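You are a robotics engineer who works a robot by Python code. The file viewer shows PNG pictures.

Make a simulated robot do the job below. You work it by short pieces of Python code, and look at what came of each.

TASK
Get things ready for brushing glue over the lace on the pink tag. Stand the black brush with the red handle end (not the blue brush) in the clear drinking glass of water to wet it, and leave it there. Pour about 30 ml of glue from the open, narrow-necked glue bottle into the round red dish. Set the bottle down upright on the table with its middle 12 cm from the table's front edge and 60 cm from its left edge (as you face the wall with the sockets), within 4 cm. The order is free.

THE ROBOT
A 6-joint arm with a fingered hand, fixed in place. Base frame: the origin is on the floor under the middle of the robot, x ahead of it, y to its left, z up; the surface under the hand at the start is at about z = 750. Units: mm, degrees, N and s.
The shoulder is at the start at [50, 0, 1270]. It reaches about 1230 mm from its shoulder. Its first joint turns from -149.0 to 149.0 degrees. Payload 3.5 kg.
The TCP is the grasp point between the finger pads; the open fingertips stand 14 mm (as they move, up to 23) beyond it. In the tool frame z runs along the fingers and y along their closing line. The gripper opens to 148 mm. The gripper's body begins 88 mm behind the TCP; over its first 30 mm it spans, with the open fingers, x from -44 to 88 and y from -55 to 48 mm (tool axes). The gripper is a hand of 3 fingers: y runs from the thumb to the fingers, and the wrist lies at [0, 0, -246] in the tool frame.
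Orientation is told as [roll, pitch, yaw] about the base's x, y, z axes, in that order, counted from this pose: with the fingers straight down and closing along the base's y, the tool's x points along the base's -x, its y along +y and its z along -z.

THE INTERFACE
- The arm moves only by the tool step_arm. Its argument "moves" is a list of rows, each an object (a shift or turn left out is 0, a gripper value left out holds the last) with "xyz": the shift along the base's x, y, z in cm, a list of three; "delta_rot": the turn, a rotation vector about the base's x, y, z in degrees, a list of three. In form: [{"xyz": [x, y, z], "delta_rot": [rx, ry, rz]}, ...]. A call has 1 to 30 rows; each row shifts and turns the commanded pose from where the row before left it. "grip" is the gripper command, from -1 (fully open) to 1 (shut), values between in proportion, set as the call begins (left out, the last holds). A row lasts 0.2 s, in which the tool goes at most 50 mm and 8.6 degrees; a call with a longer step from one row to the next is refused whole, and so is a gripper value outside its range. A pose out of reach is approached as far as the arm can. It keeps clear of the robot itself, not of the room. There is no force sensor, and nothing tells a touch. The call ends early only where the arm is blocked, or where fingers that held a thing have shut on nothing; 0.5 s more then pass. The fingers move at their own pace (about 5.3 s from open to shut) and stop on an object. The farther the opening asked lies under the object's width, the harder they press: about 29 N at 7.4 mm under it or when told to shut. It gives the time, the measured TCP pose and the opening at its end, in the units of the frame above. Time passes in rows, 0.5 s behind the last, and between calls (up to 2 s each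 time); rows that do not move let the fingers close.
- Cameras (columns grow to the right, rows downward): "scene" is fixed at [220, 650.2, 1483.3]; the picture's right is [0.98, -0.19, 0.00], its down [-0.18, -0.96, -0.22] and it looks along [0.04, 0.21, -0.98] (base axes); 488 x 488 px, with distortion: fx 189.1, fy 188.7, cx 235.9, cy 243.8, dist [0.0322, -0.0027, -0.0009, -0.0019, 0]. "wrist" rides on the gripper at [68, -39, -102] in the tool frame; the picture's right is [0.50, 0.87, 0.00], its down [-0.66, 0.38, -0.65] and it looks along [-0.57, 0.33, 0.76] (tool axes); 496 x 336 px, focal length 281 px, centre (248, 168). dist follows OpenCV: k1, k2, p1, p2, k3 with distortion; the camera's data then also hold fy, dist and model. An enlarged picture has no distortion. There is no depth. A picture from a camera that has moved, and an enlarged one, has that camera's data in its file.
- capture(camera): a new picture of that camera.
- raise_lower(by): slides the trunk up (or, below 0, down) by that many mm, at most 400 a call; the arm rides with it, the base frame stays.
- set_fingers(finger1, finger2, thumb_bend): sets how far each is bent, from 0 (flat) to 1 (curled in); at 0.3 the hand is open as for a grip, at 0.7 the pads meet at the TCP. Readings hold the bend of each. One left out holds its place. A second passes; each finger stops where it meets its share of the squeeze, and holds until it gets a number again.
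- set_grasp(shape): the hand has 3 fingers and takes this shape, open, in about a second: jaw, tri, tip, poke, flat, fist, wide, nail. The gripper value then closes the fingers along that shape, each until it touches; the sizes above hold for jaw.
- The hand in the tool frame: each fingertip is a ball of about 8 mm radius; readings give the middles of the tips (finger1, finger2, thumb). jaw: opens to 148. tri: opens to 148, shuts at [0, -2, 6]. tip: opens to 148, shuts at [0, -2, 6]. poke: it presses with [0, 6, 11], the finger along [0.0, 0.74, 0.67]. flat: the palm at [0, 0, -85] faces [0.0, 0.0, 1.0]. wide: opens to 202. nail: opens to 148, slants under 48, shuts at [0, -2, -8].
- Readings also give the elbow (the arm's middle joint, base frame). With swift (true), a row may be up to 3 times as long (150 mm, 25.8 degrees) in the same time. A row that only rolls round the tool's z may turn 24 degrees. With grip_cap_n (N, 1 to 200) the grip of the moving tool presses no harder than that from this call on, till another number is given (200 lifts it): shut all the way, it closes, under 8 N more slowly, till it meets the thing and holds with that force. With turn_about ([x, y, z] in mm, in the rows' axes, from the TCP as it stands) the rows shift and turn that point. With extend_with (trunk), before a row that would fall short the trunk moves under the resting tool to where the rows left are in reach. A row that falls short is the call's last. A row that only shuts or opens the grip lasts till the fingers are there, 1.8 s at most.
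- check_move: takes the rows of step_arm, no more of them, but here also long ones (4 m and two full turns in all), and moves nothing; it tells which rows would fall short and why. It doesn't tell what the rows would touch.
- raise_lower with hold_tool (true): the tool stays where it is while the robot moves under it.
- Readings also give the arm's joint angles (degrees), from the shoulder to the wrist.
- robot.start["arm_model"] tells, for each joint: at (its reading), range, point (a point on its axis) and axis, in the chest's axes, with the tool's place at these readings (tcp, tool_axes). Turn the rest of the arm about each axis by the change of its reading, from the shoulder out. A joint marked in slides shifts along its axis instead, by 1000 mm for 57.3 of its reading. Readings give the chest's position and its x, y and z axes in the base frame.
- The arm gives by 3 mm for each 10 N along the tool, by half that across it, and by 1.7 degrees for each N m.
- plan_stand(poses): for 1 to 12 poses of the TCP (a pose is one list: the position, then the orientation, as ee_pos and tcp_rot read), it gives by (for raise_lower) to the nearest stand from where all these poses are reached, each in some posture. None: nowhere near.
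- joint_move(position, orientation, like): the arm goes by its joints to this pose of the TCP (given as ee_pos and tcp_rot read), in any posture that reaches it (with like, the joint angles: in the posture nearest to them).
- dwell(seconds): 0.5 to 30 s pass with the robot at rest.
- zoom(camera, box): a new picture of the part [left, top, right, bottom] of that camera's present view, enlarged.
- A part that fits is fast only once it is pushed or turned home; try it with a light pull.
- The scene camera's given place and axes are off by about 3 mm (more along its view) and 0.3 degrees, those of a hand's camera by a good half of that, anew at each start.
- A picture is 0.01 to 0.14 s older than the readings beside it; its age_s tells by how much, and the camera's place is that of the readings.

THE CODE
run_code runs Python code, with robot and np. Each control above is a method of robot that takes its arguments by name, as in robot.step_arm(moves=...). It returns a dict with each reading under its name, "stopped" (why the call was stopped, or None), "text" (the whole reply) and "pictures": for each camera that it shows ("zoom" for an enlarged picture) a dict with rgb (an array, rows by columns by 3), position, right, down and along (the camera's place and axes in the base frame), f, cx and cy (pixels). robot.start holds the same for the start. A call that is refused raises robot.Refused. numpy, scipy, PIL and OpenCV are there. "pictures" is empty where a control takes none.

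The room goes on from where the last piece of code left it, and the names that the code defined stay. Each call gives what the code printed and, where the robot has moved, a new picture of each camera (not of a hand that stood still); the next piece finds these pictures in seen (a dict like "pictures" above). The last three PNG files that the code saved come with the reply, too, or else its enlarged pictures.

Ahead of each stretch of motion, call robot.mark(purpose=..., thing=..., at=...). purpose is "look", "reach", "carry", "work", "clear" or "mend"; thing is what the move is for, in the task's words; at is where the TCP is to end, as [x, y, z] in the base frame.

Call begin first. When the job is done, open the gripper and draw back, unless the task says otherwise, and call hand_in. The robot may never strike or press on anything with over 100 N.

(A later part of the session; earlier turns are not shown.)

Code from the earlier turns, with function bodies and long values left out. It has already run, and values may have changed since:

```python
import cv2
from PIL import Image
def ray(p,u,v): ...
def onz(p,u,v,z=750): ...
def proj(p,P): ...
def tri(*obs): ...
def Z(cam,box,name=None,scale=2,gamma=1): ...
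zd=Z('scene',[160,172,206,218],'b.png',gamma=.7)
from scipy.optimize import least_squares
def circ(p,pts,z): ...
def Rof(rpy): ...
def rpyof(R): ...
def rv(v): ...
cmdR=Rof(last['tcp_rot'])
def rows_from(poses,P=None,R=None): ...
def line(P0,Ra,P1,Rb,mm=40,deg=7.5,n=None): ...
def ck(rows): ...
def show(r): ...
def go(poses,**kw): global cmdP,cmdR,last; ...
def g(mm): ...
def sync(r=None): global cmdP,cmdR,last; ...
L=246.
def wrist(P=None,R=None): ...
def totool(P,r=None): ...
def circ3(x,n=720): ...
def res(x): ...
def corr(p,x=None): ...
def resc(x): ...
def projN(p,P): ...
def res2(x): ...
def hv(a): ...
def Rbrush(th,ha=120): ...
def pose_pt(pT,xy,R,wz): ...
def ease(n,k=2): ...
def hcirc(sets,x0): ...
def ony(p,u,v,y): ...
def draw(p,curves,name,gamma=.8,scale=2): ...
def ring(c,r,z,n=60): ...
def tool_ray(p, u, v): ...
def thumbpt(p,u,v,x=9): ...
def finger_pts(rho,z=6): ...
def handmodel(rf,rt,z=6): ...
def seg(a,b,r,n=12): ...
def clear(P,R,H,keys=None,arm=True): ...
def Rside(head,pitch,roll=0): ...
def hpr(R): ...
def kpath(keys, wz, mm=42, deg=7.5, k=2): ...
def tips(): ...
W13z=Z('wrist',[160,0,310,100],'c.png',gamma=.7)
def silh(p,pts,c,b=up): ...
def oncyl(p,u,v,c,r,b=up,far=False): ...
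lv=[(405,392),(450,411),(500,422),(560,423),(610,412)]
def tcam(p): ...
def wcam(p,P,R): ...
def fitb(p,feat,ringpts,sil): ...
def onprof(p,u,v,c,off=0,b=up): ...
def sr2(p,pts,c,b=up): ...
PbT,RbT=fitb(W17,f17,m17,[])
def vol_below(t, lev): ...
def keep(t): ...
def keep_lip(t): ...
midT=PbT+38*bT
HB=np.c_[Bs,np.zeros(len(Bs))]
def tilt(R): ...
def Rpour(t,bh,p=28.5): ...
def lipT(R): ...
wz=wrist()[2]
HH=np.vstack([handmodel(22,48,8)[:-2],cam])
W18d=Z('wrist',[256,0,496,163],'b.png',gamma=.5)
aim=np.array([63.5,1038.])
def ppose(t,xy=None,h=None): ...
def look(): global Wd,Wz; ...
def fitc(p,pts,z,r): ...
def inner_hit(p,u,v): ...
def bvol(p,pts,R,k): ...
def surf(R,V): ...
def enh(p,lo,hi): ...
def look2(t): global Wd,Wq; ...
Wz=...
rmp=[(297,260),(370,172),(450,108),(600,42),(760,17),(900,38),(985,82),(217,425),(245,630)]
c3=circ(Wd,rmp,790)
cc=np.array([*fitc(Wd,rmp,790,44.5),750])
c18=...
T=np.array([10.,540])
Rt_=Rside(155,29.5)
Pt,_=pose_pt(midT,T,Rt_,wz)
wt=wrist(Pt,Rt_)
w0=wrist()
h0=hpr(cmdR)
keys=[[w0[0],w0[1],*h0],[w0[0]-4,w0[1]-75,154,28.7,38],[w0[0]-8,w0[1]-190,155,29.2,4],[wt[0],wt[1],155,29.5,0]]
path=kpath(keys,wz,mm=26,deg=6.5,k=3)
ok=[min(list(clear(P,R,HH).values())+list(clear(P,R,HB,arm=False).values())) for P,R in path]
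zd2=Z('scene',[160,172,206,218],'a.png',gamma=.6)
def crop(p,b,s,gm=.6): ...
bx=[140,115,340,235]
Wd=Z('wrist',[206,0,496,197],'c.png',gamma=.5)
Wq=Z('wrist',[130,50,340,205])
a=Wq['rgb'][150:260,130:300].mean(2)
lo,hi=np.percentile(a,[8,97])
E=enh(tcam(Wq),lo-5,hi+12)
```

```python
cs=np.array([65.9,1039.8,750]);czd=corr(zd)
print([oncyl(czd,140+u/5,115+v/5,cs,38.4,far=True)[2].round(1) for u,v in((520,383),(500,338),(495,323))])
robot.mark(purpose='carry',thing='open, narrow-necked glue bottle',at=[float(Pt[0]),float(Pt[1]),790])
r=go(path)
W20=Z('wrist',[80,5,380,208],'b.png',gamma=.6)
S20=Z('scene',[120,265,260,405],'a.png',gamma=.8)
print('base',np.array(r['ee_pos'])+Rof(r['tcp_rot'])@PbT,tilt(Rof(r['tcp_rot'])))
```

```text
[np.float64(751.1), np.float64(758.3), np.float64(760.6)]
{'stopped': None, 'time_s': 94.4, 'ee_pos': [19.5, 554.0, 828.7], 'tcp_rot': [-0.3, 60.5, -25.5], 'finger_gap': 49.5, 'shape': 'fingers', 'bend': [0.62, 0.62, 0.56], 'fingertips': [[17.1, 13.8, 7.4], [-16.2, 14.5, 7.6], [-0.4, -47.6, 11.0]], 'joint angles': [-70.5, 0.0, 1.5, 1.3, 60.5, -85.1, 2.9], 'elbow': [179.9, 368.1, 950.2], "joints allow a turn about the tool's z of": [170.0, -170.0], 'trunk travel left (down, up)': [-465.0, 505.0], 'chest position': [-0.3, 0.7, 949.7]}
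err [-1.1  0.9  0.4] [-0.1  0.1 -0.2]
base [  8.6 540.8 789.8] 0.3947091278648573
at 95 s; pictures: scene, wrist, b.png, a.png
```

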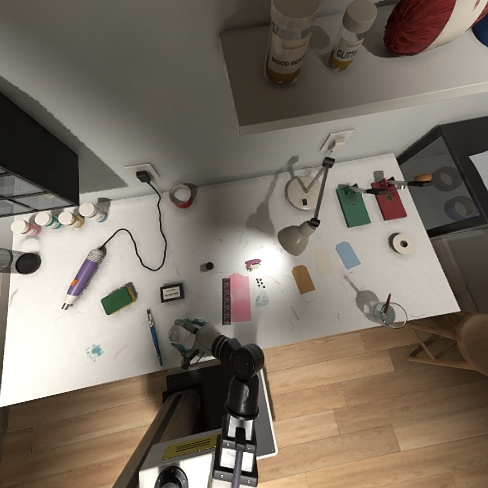

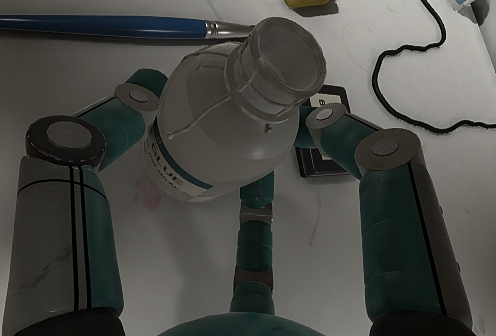

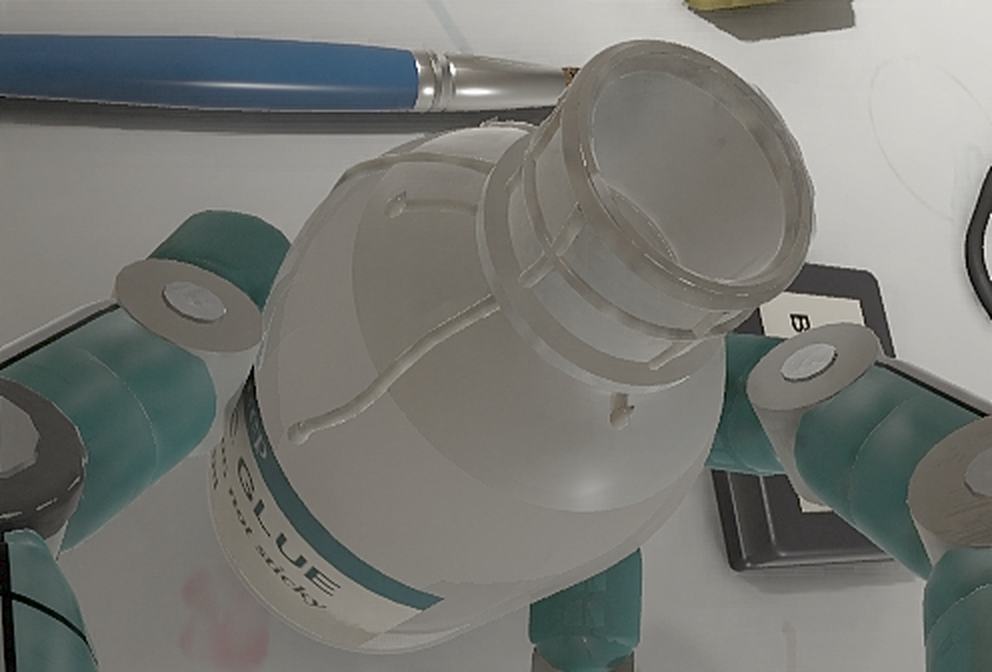

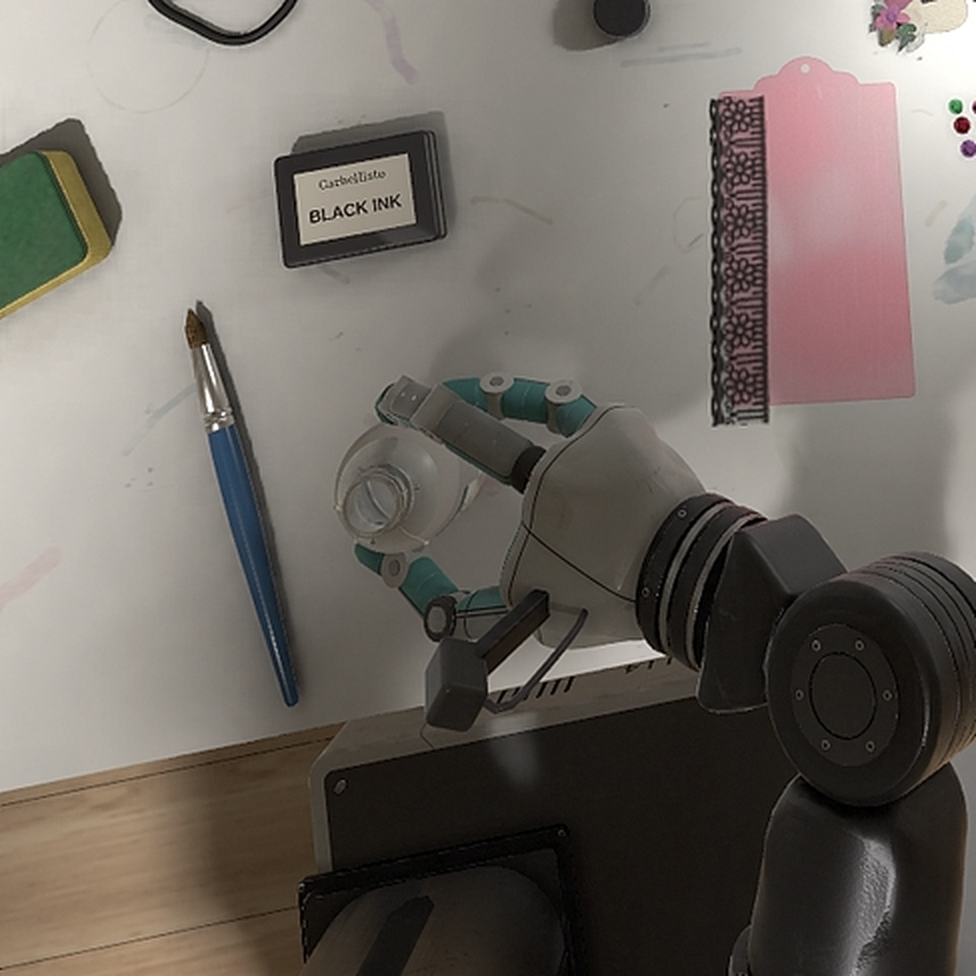

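```python
r=robot.raise_lower(by=-38.6);show(r);sync(r)
W21=Z('wrist',[80,5,380,208],'c.png',gamma=.6)
if r['ee_pos'][2]<792:
    robot.mark(purpose='clear',thing='open, narrow-necked glue bottle',at=[105,520,900])
    r=robot.set_fingers(finger1=.6,finger2=.6,thumb_bend=.38);show(r);last=r
    W22=Z('wrist',[0,0,496,336],'b.png',gamma=.6)
    S22=Z('scene',[150,305,220,375],'a.png',gamma=.8)
```

```text
{'stopped': None, 'time_s': 96.2, 'ee_pos': [19.7, 552.9, 791.0], 'tcp_rot': [-0.4, 60.5, -25.4], 'finger_gap': 49.5, 'shape': 'fingers', 'bend': [0.62, 0.62, 0.56], 'fingertips': [[17.1, 13.8, 7.4], [-16.2, 14.5, 7.6], [-0.4, -47.6, 11.0]], 'joint angles': [-70.5, 0.0, 1.6, 1.4, 60.4, -85.2, 2.9], 'elbow': [182.4, 369.6, 912.9], 'trunk travel left (down, up)': [-427.0, 543.0], 'chest position': [0.8, 0.5, 911.0]}
{'stopped': None, 'time_s': 97.2, 'ee_pos': [19.7, 553.1, 790.9], 'tcp_rot': [-0.4, 60.5, -25.4], 'finger_gap': 74.2, 'shape': 'fingers', 'bend': [0.6, 0.6, 0.38], 'fingertips': [[23.0, 14.2, 6.3], [-23.1, 14.6, 6.0], [0.3, -71.9, 6.4]], 'joint angles': [-70.5, 0.0, 1.6, 1.4, 60.4, -85.2, 3.0], 'elbow': [180.0, 366.8, 914.9], 'trunk travel left (down, up)': [-427.0, 543.0], 'chest position': [0.8, 0.5, 911.0]}
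at 97 s; pictures: scene, wrist, c.png, b.png, a.png
```

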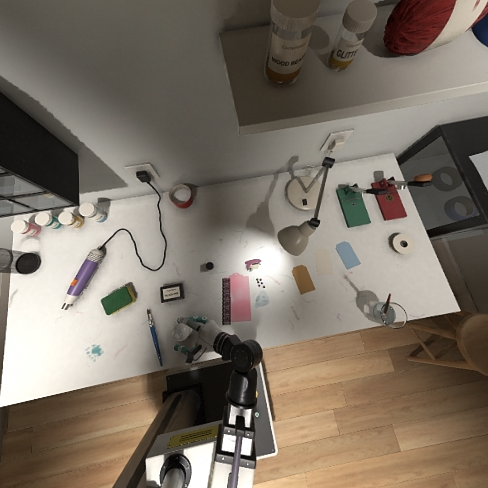

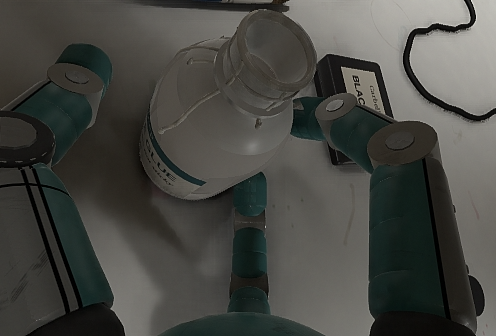

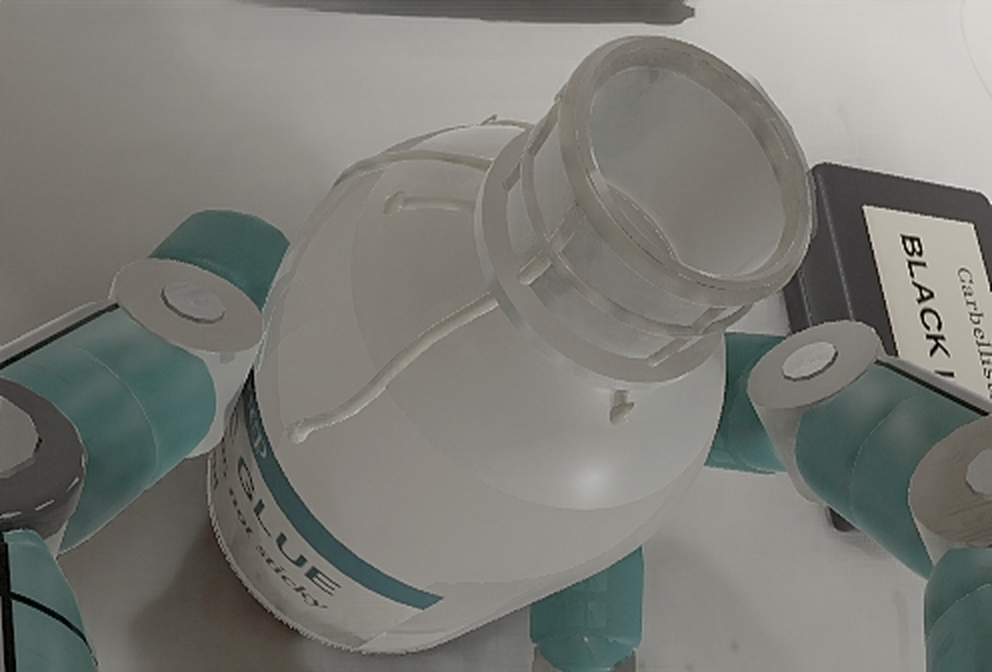

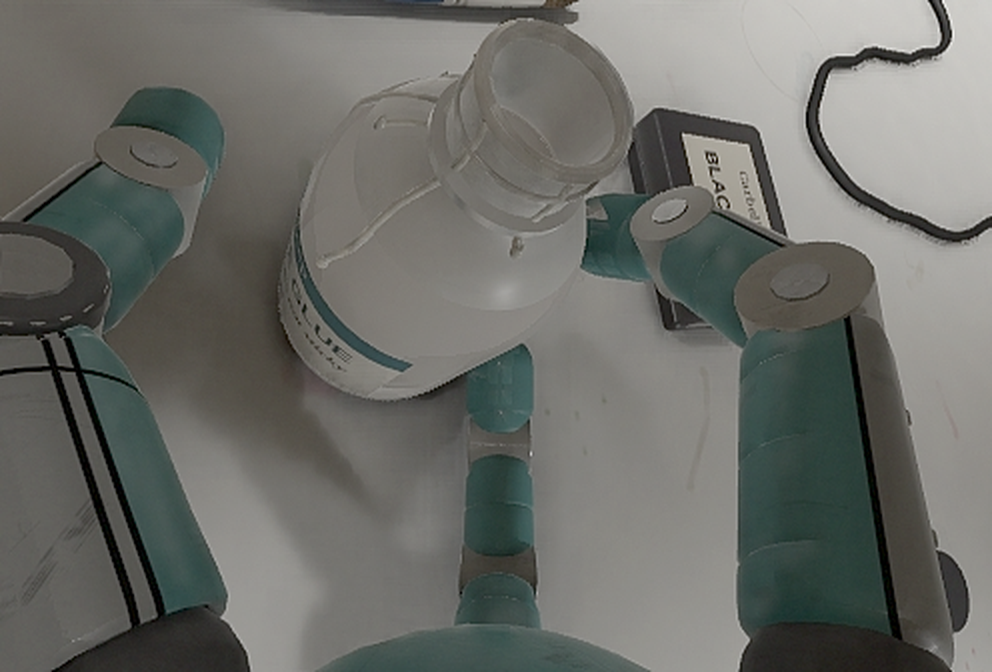

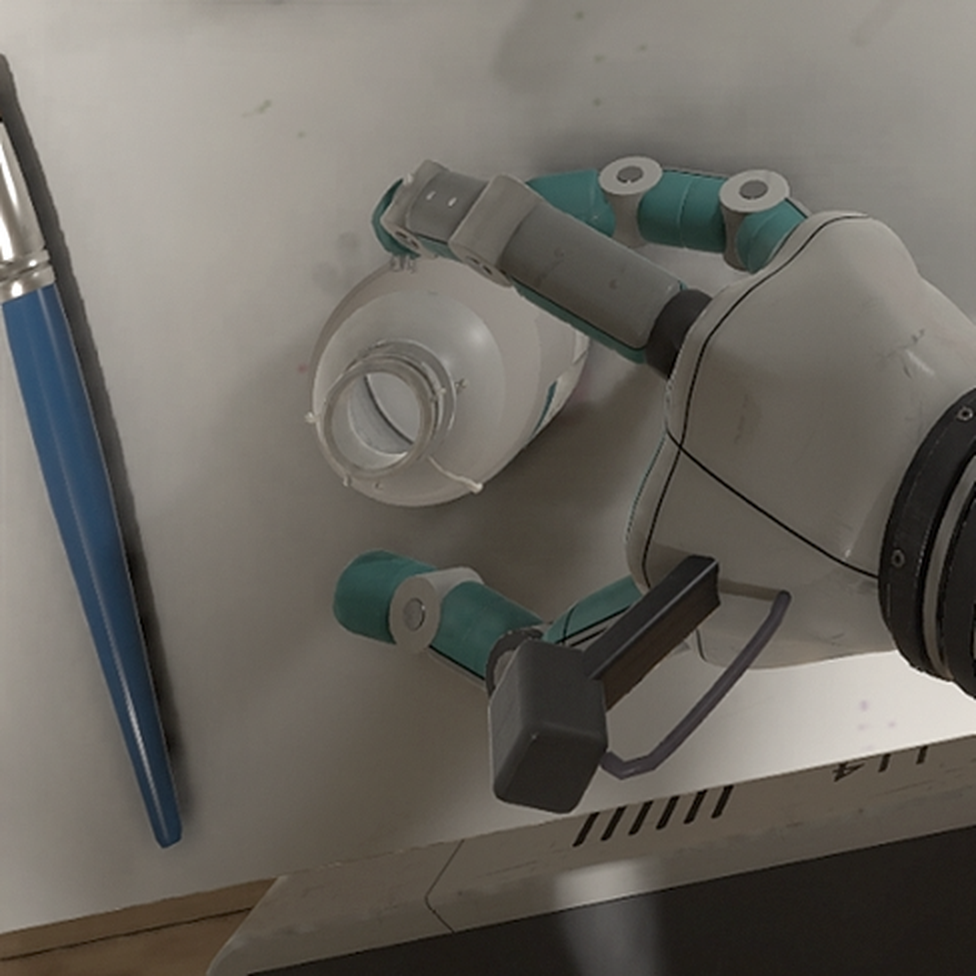

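```python
w0=wrist();h0=hpr(cmdR);yv=hv(65);bk=-hv(155)
path=[]
for dy,db,p in ((3,0,29.4),(6.5,1,29),(8.5,7,28.5),(8.5,22,28),(8.5,42,27.6),(8.5,62,27.2),(8.5,75,27)):
    R=Rside(h0[0],p,h0[2]);path.append((w0+dy*yv+db*bk+L*R[:,2],R))
c=ck(rows_from(path));print(c)
r=go(path)
W23=Z('wrist',[150,0,310,108],'b.png',gamma=.55)
S23=Z('scene',[150,305,220,375],'a.png',gamma=.8)
```

```text
every row is in reach
{'stopped': None, 'time_s': 99.0, 'ee_pos': [87.2, 529.5, 800.3], 'tcp_rot': [-0.9, 62.9, -25.9], 'finger_gap': 71.1, 'shape': 'fingers', 'bend': [0.6, 0.6, 0.41], 'fingertips': [[23.0, 14.2, 6.3], [-23.1, 12.5, 5.8], [0.0, -68.5, 6.2]], 'joint angles': [-61.7, 0.0, 1.7, 1.5, 62.8, -92.9, -1.1], 'elbow': [236.4, 348.2, 910.2], "joints allow a turn about the tool's z of": [170.0, -170.0], 'trunk travel left (down, up)': [-427.0, 543.0], 'chest position': [0.8, 0.5, 911.0]}
err [ 0.5 -1.5 -0.2] [-0.2  0.  -0.1]
at 99 s; pictures: scene, wrist, b.png, a.png
```

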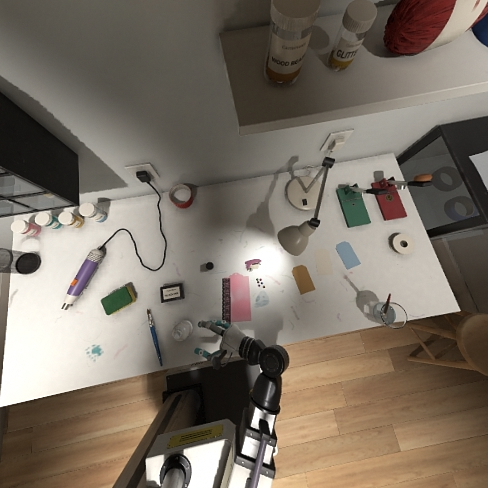

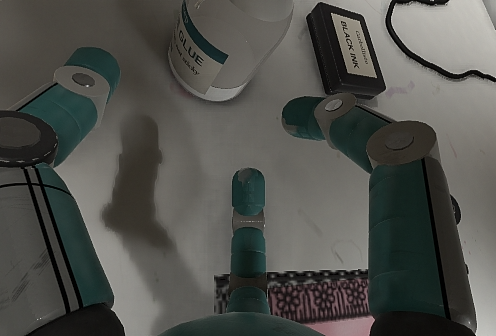

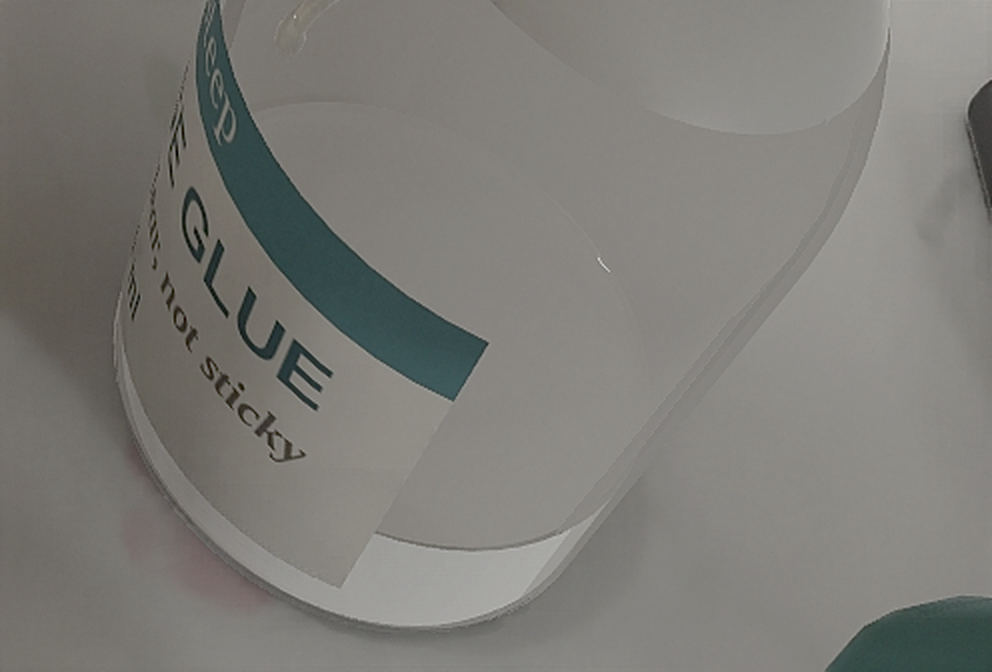

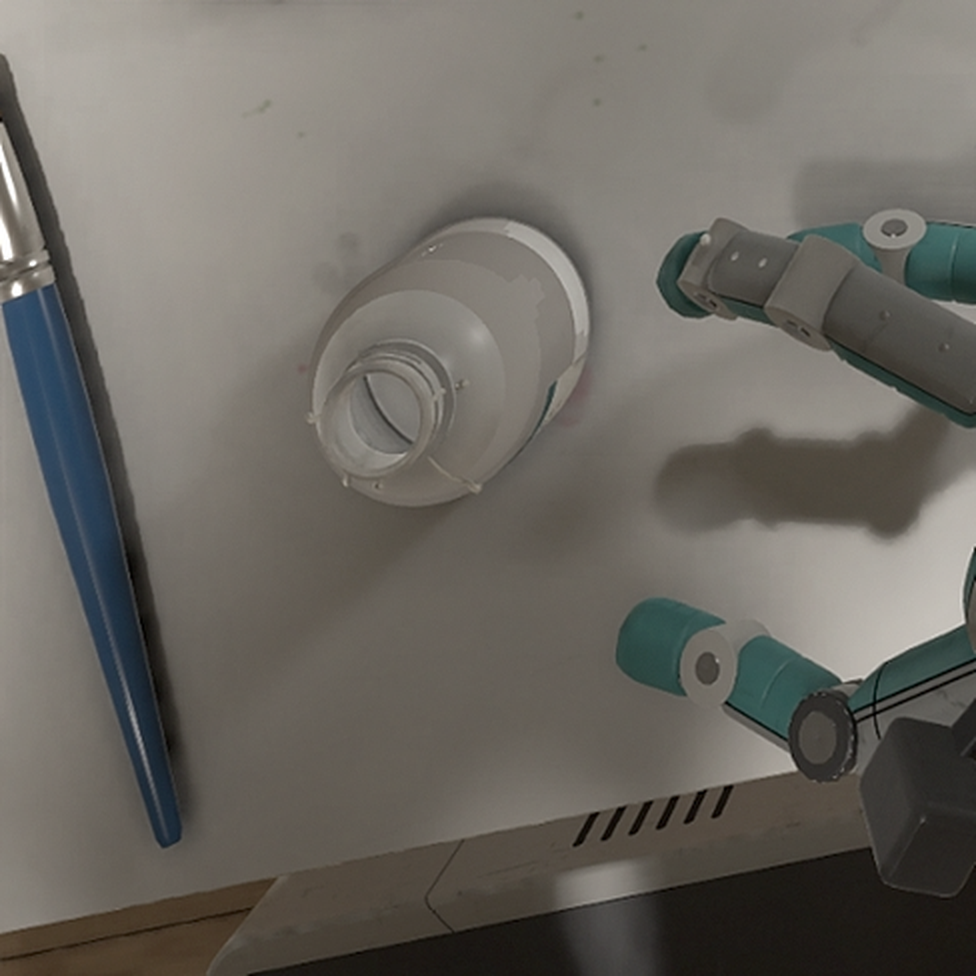

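```python
def axis_from(p,Lp,Rp_,c):
    f=lambda x:np.r_[sr2(p,Lp,np.array([*x,750]))-27.4,sr2(p,Rp_,np.array([*x,750]))-27.25]
    return np.array([*least_squares(f,c).x,750])
cA=axis_from(W13z,[(100,200),(130,95),(160,0)],[(620,455),(700,350),(800,222)],[428,938])
cB=axis_from(W23,[(124,280),(152,180),(185,62)],[(610,515),(700,402),(790,288)],[10,540]);print(cA,cB)
a=[oncyl(W13z,u/2,v/2,cA,27.4)[2] for u,v in((473,268),(313,540))];la=np.mean([oncyl(W13z,u/2,v/2,cA,26.3)[2] for u,v in lv[:4]])
b=[oncyl(W23,u/2,v/2,cB,27.4)[2] for u,v in((489,343),(341,588))];lb=np.mean([oncyl(W23,u/2,v/2,cB,26.3)[2] for u,v in((378,533),(420,546),(470,551),(520,546))])
print(a,la,b,lb);dh=(la-np.mean(a))-(lb-np.mean(b));print('drop',dh,'ml',dh*np.pi*26.3**2/1000)
pb=onz(corr(S23),376/2,418/2,845.5);print(pb,'from left',pb[0]+591,'from front',pb[1]-420)
zd3=Z('scene',[150,160,230,240],'a.png',gamma=.6)
zt=Z('scene',[130,200,270,340],'b.png',gamma=.8)
wf=Z('wrist',[200,80,400,216],'c.png',gamma=.6)
```

```text
[426.  938.2 750. ] [ 10.9 536.6 750. ]
[np.float64(797.9233545472775), np.float64(758.9914357111027)] 781.0337215922782 [np.float64(797.8076920160775), np.float64(759.0322689717309)] 768.1025668732955
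drop 12.893740083696798 ml 28.018203221444256
[ 11.4 537.4 845.5] from left 602.4413553433885 from front 117.37248015477769
at 99 s; pictures: a.png, b.png, c.png
```

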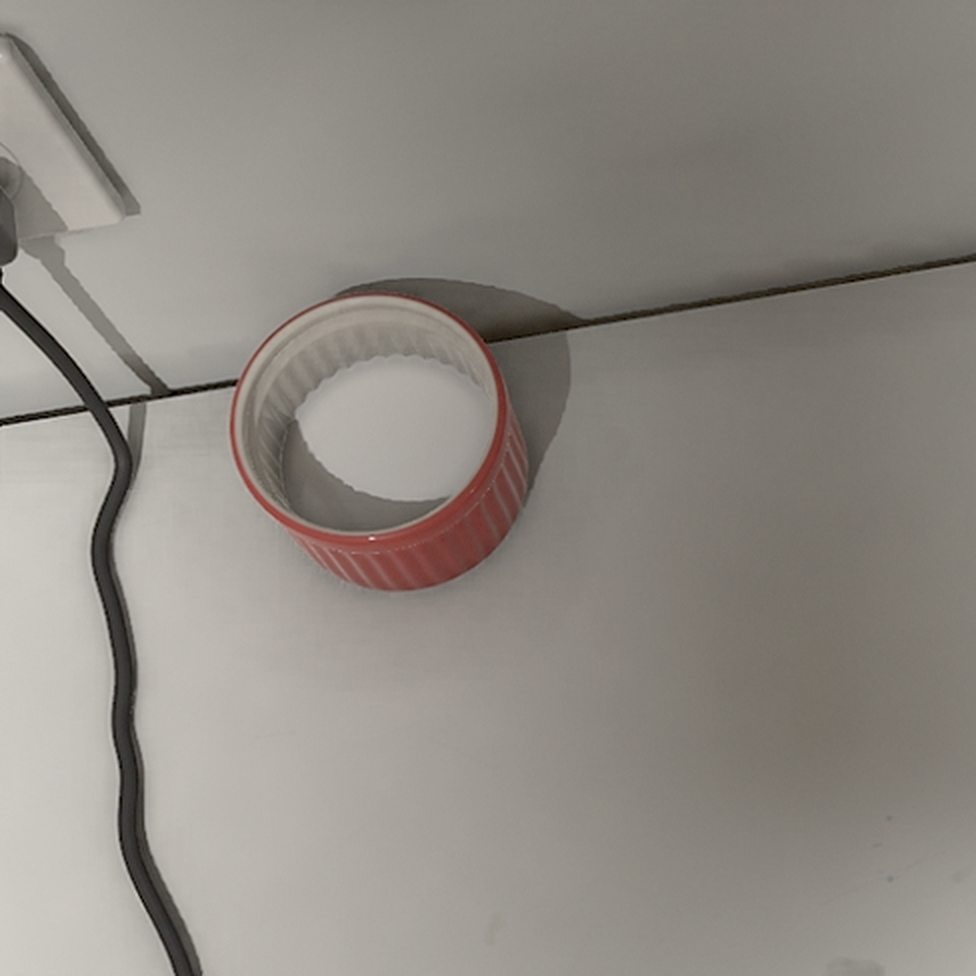

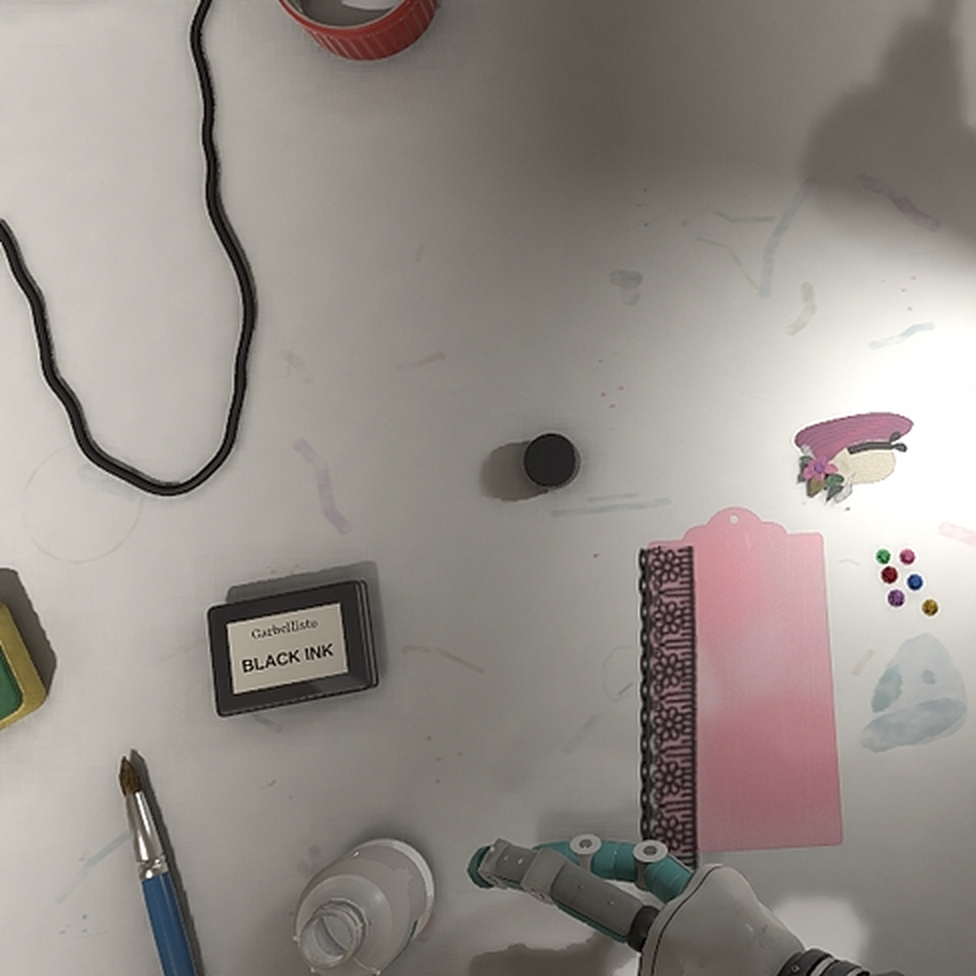

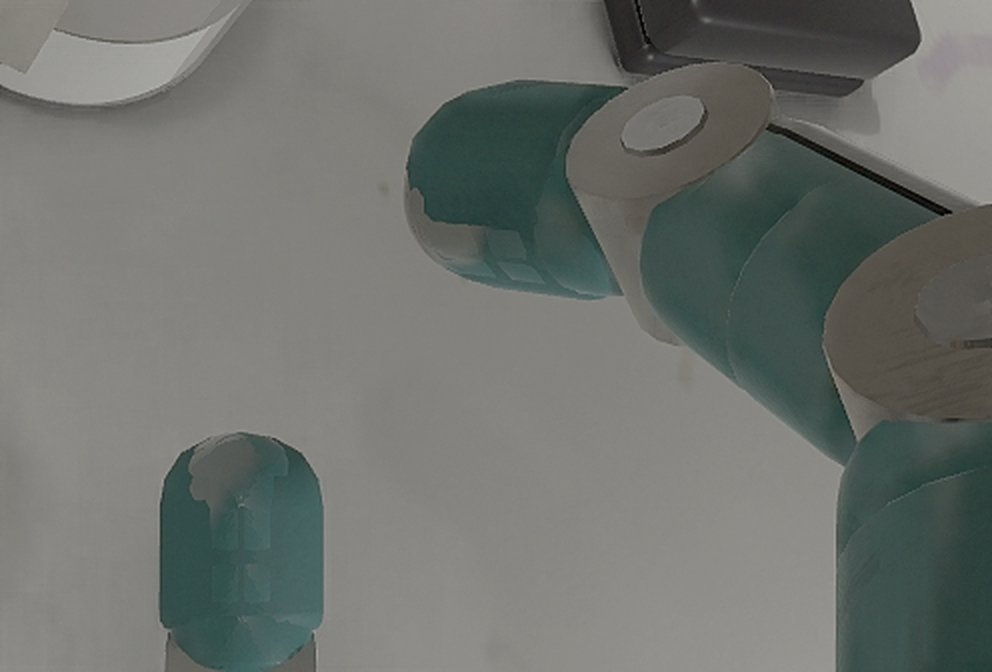

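```python
robot.mark(purpose='clear',thing='open, narrow-necked glue bottle',at=[87,530,950])
r=robot.raise_lower(by=150);sync(r)
r=robot.set_grasp(shape='jaw');show(r)
Z('scene',[0,130,488,420],'a.png',gamma=.8)
Z('scene',[355,275,435,355],'b.png',gamma=.8);
```

```text
{'stopped': None, 'time_s': 102.1, 'ee_pos': [87.3, 529.2, 949.3], 'tcp_rot': [-0.8, 62.9, -25.8], 'finger_gap': 146.9, 'shape': 'jaw', 'bend': [0.31, 0.31, 0.31], 'fingertips': [[69.0, 40.1, 7.4], [-69.9, 39.3, 7.1], [-0.2, -83.3, 5.0]], 'joint angles': [-61.7, 0.0, 1.7, 1.5, 62.9, -92.9, -1.1], 'elbow': [236.8, 350.1, 1058.0], 'trunk travel left (down, up)': [-577.0, 393.0], 'chest position': [0.6, -0.7, 1063.2]}
at 102 s; pictures: scene, wrist, a.png, b.png
```

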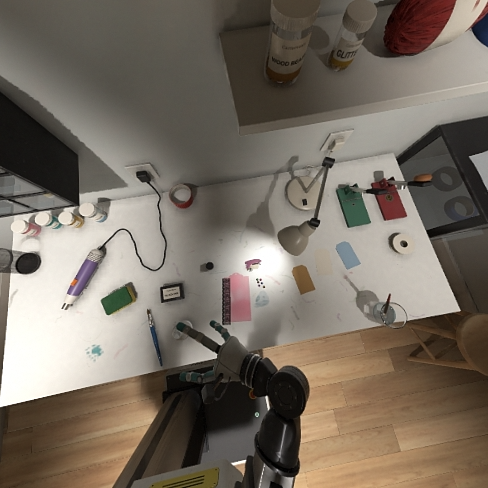

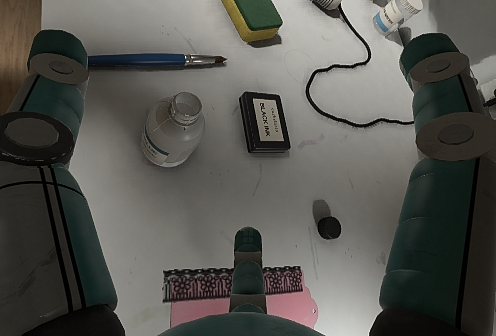

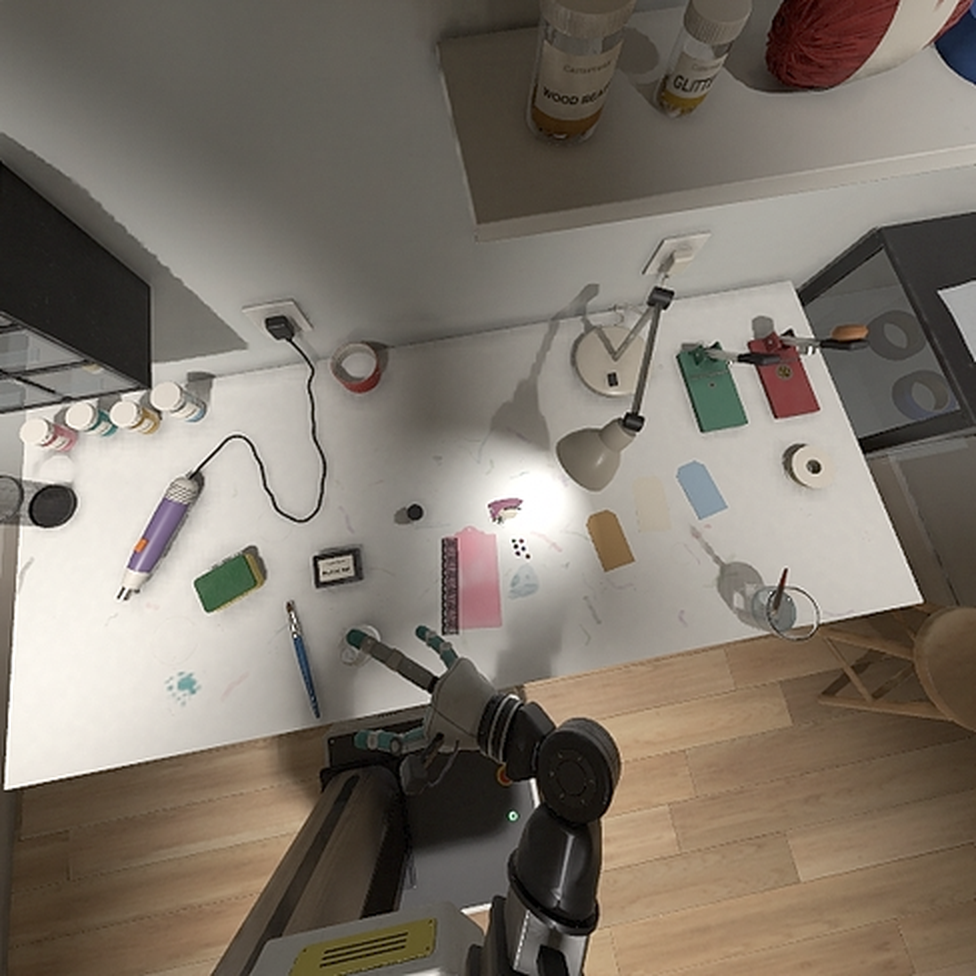

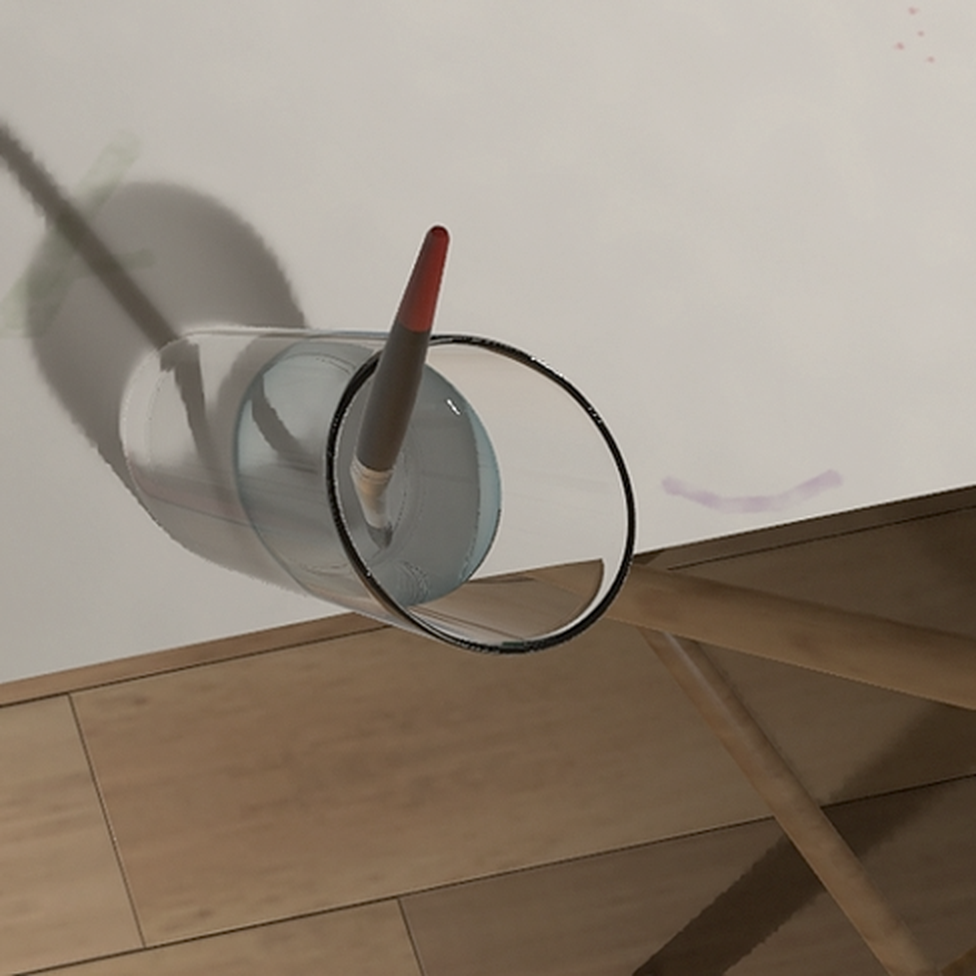

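Request:
hand_in()

```text
Handed in.
```

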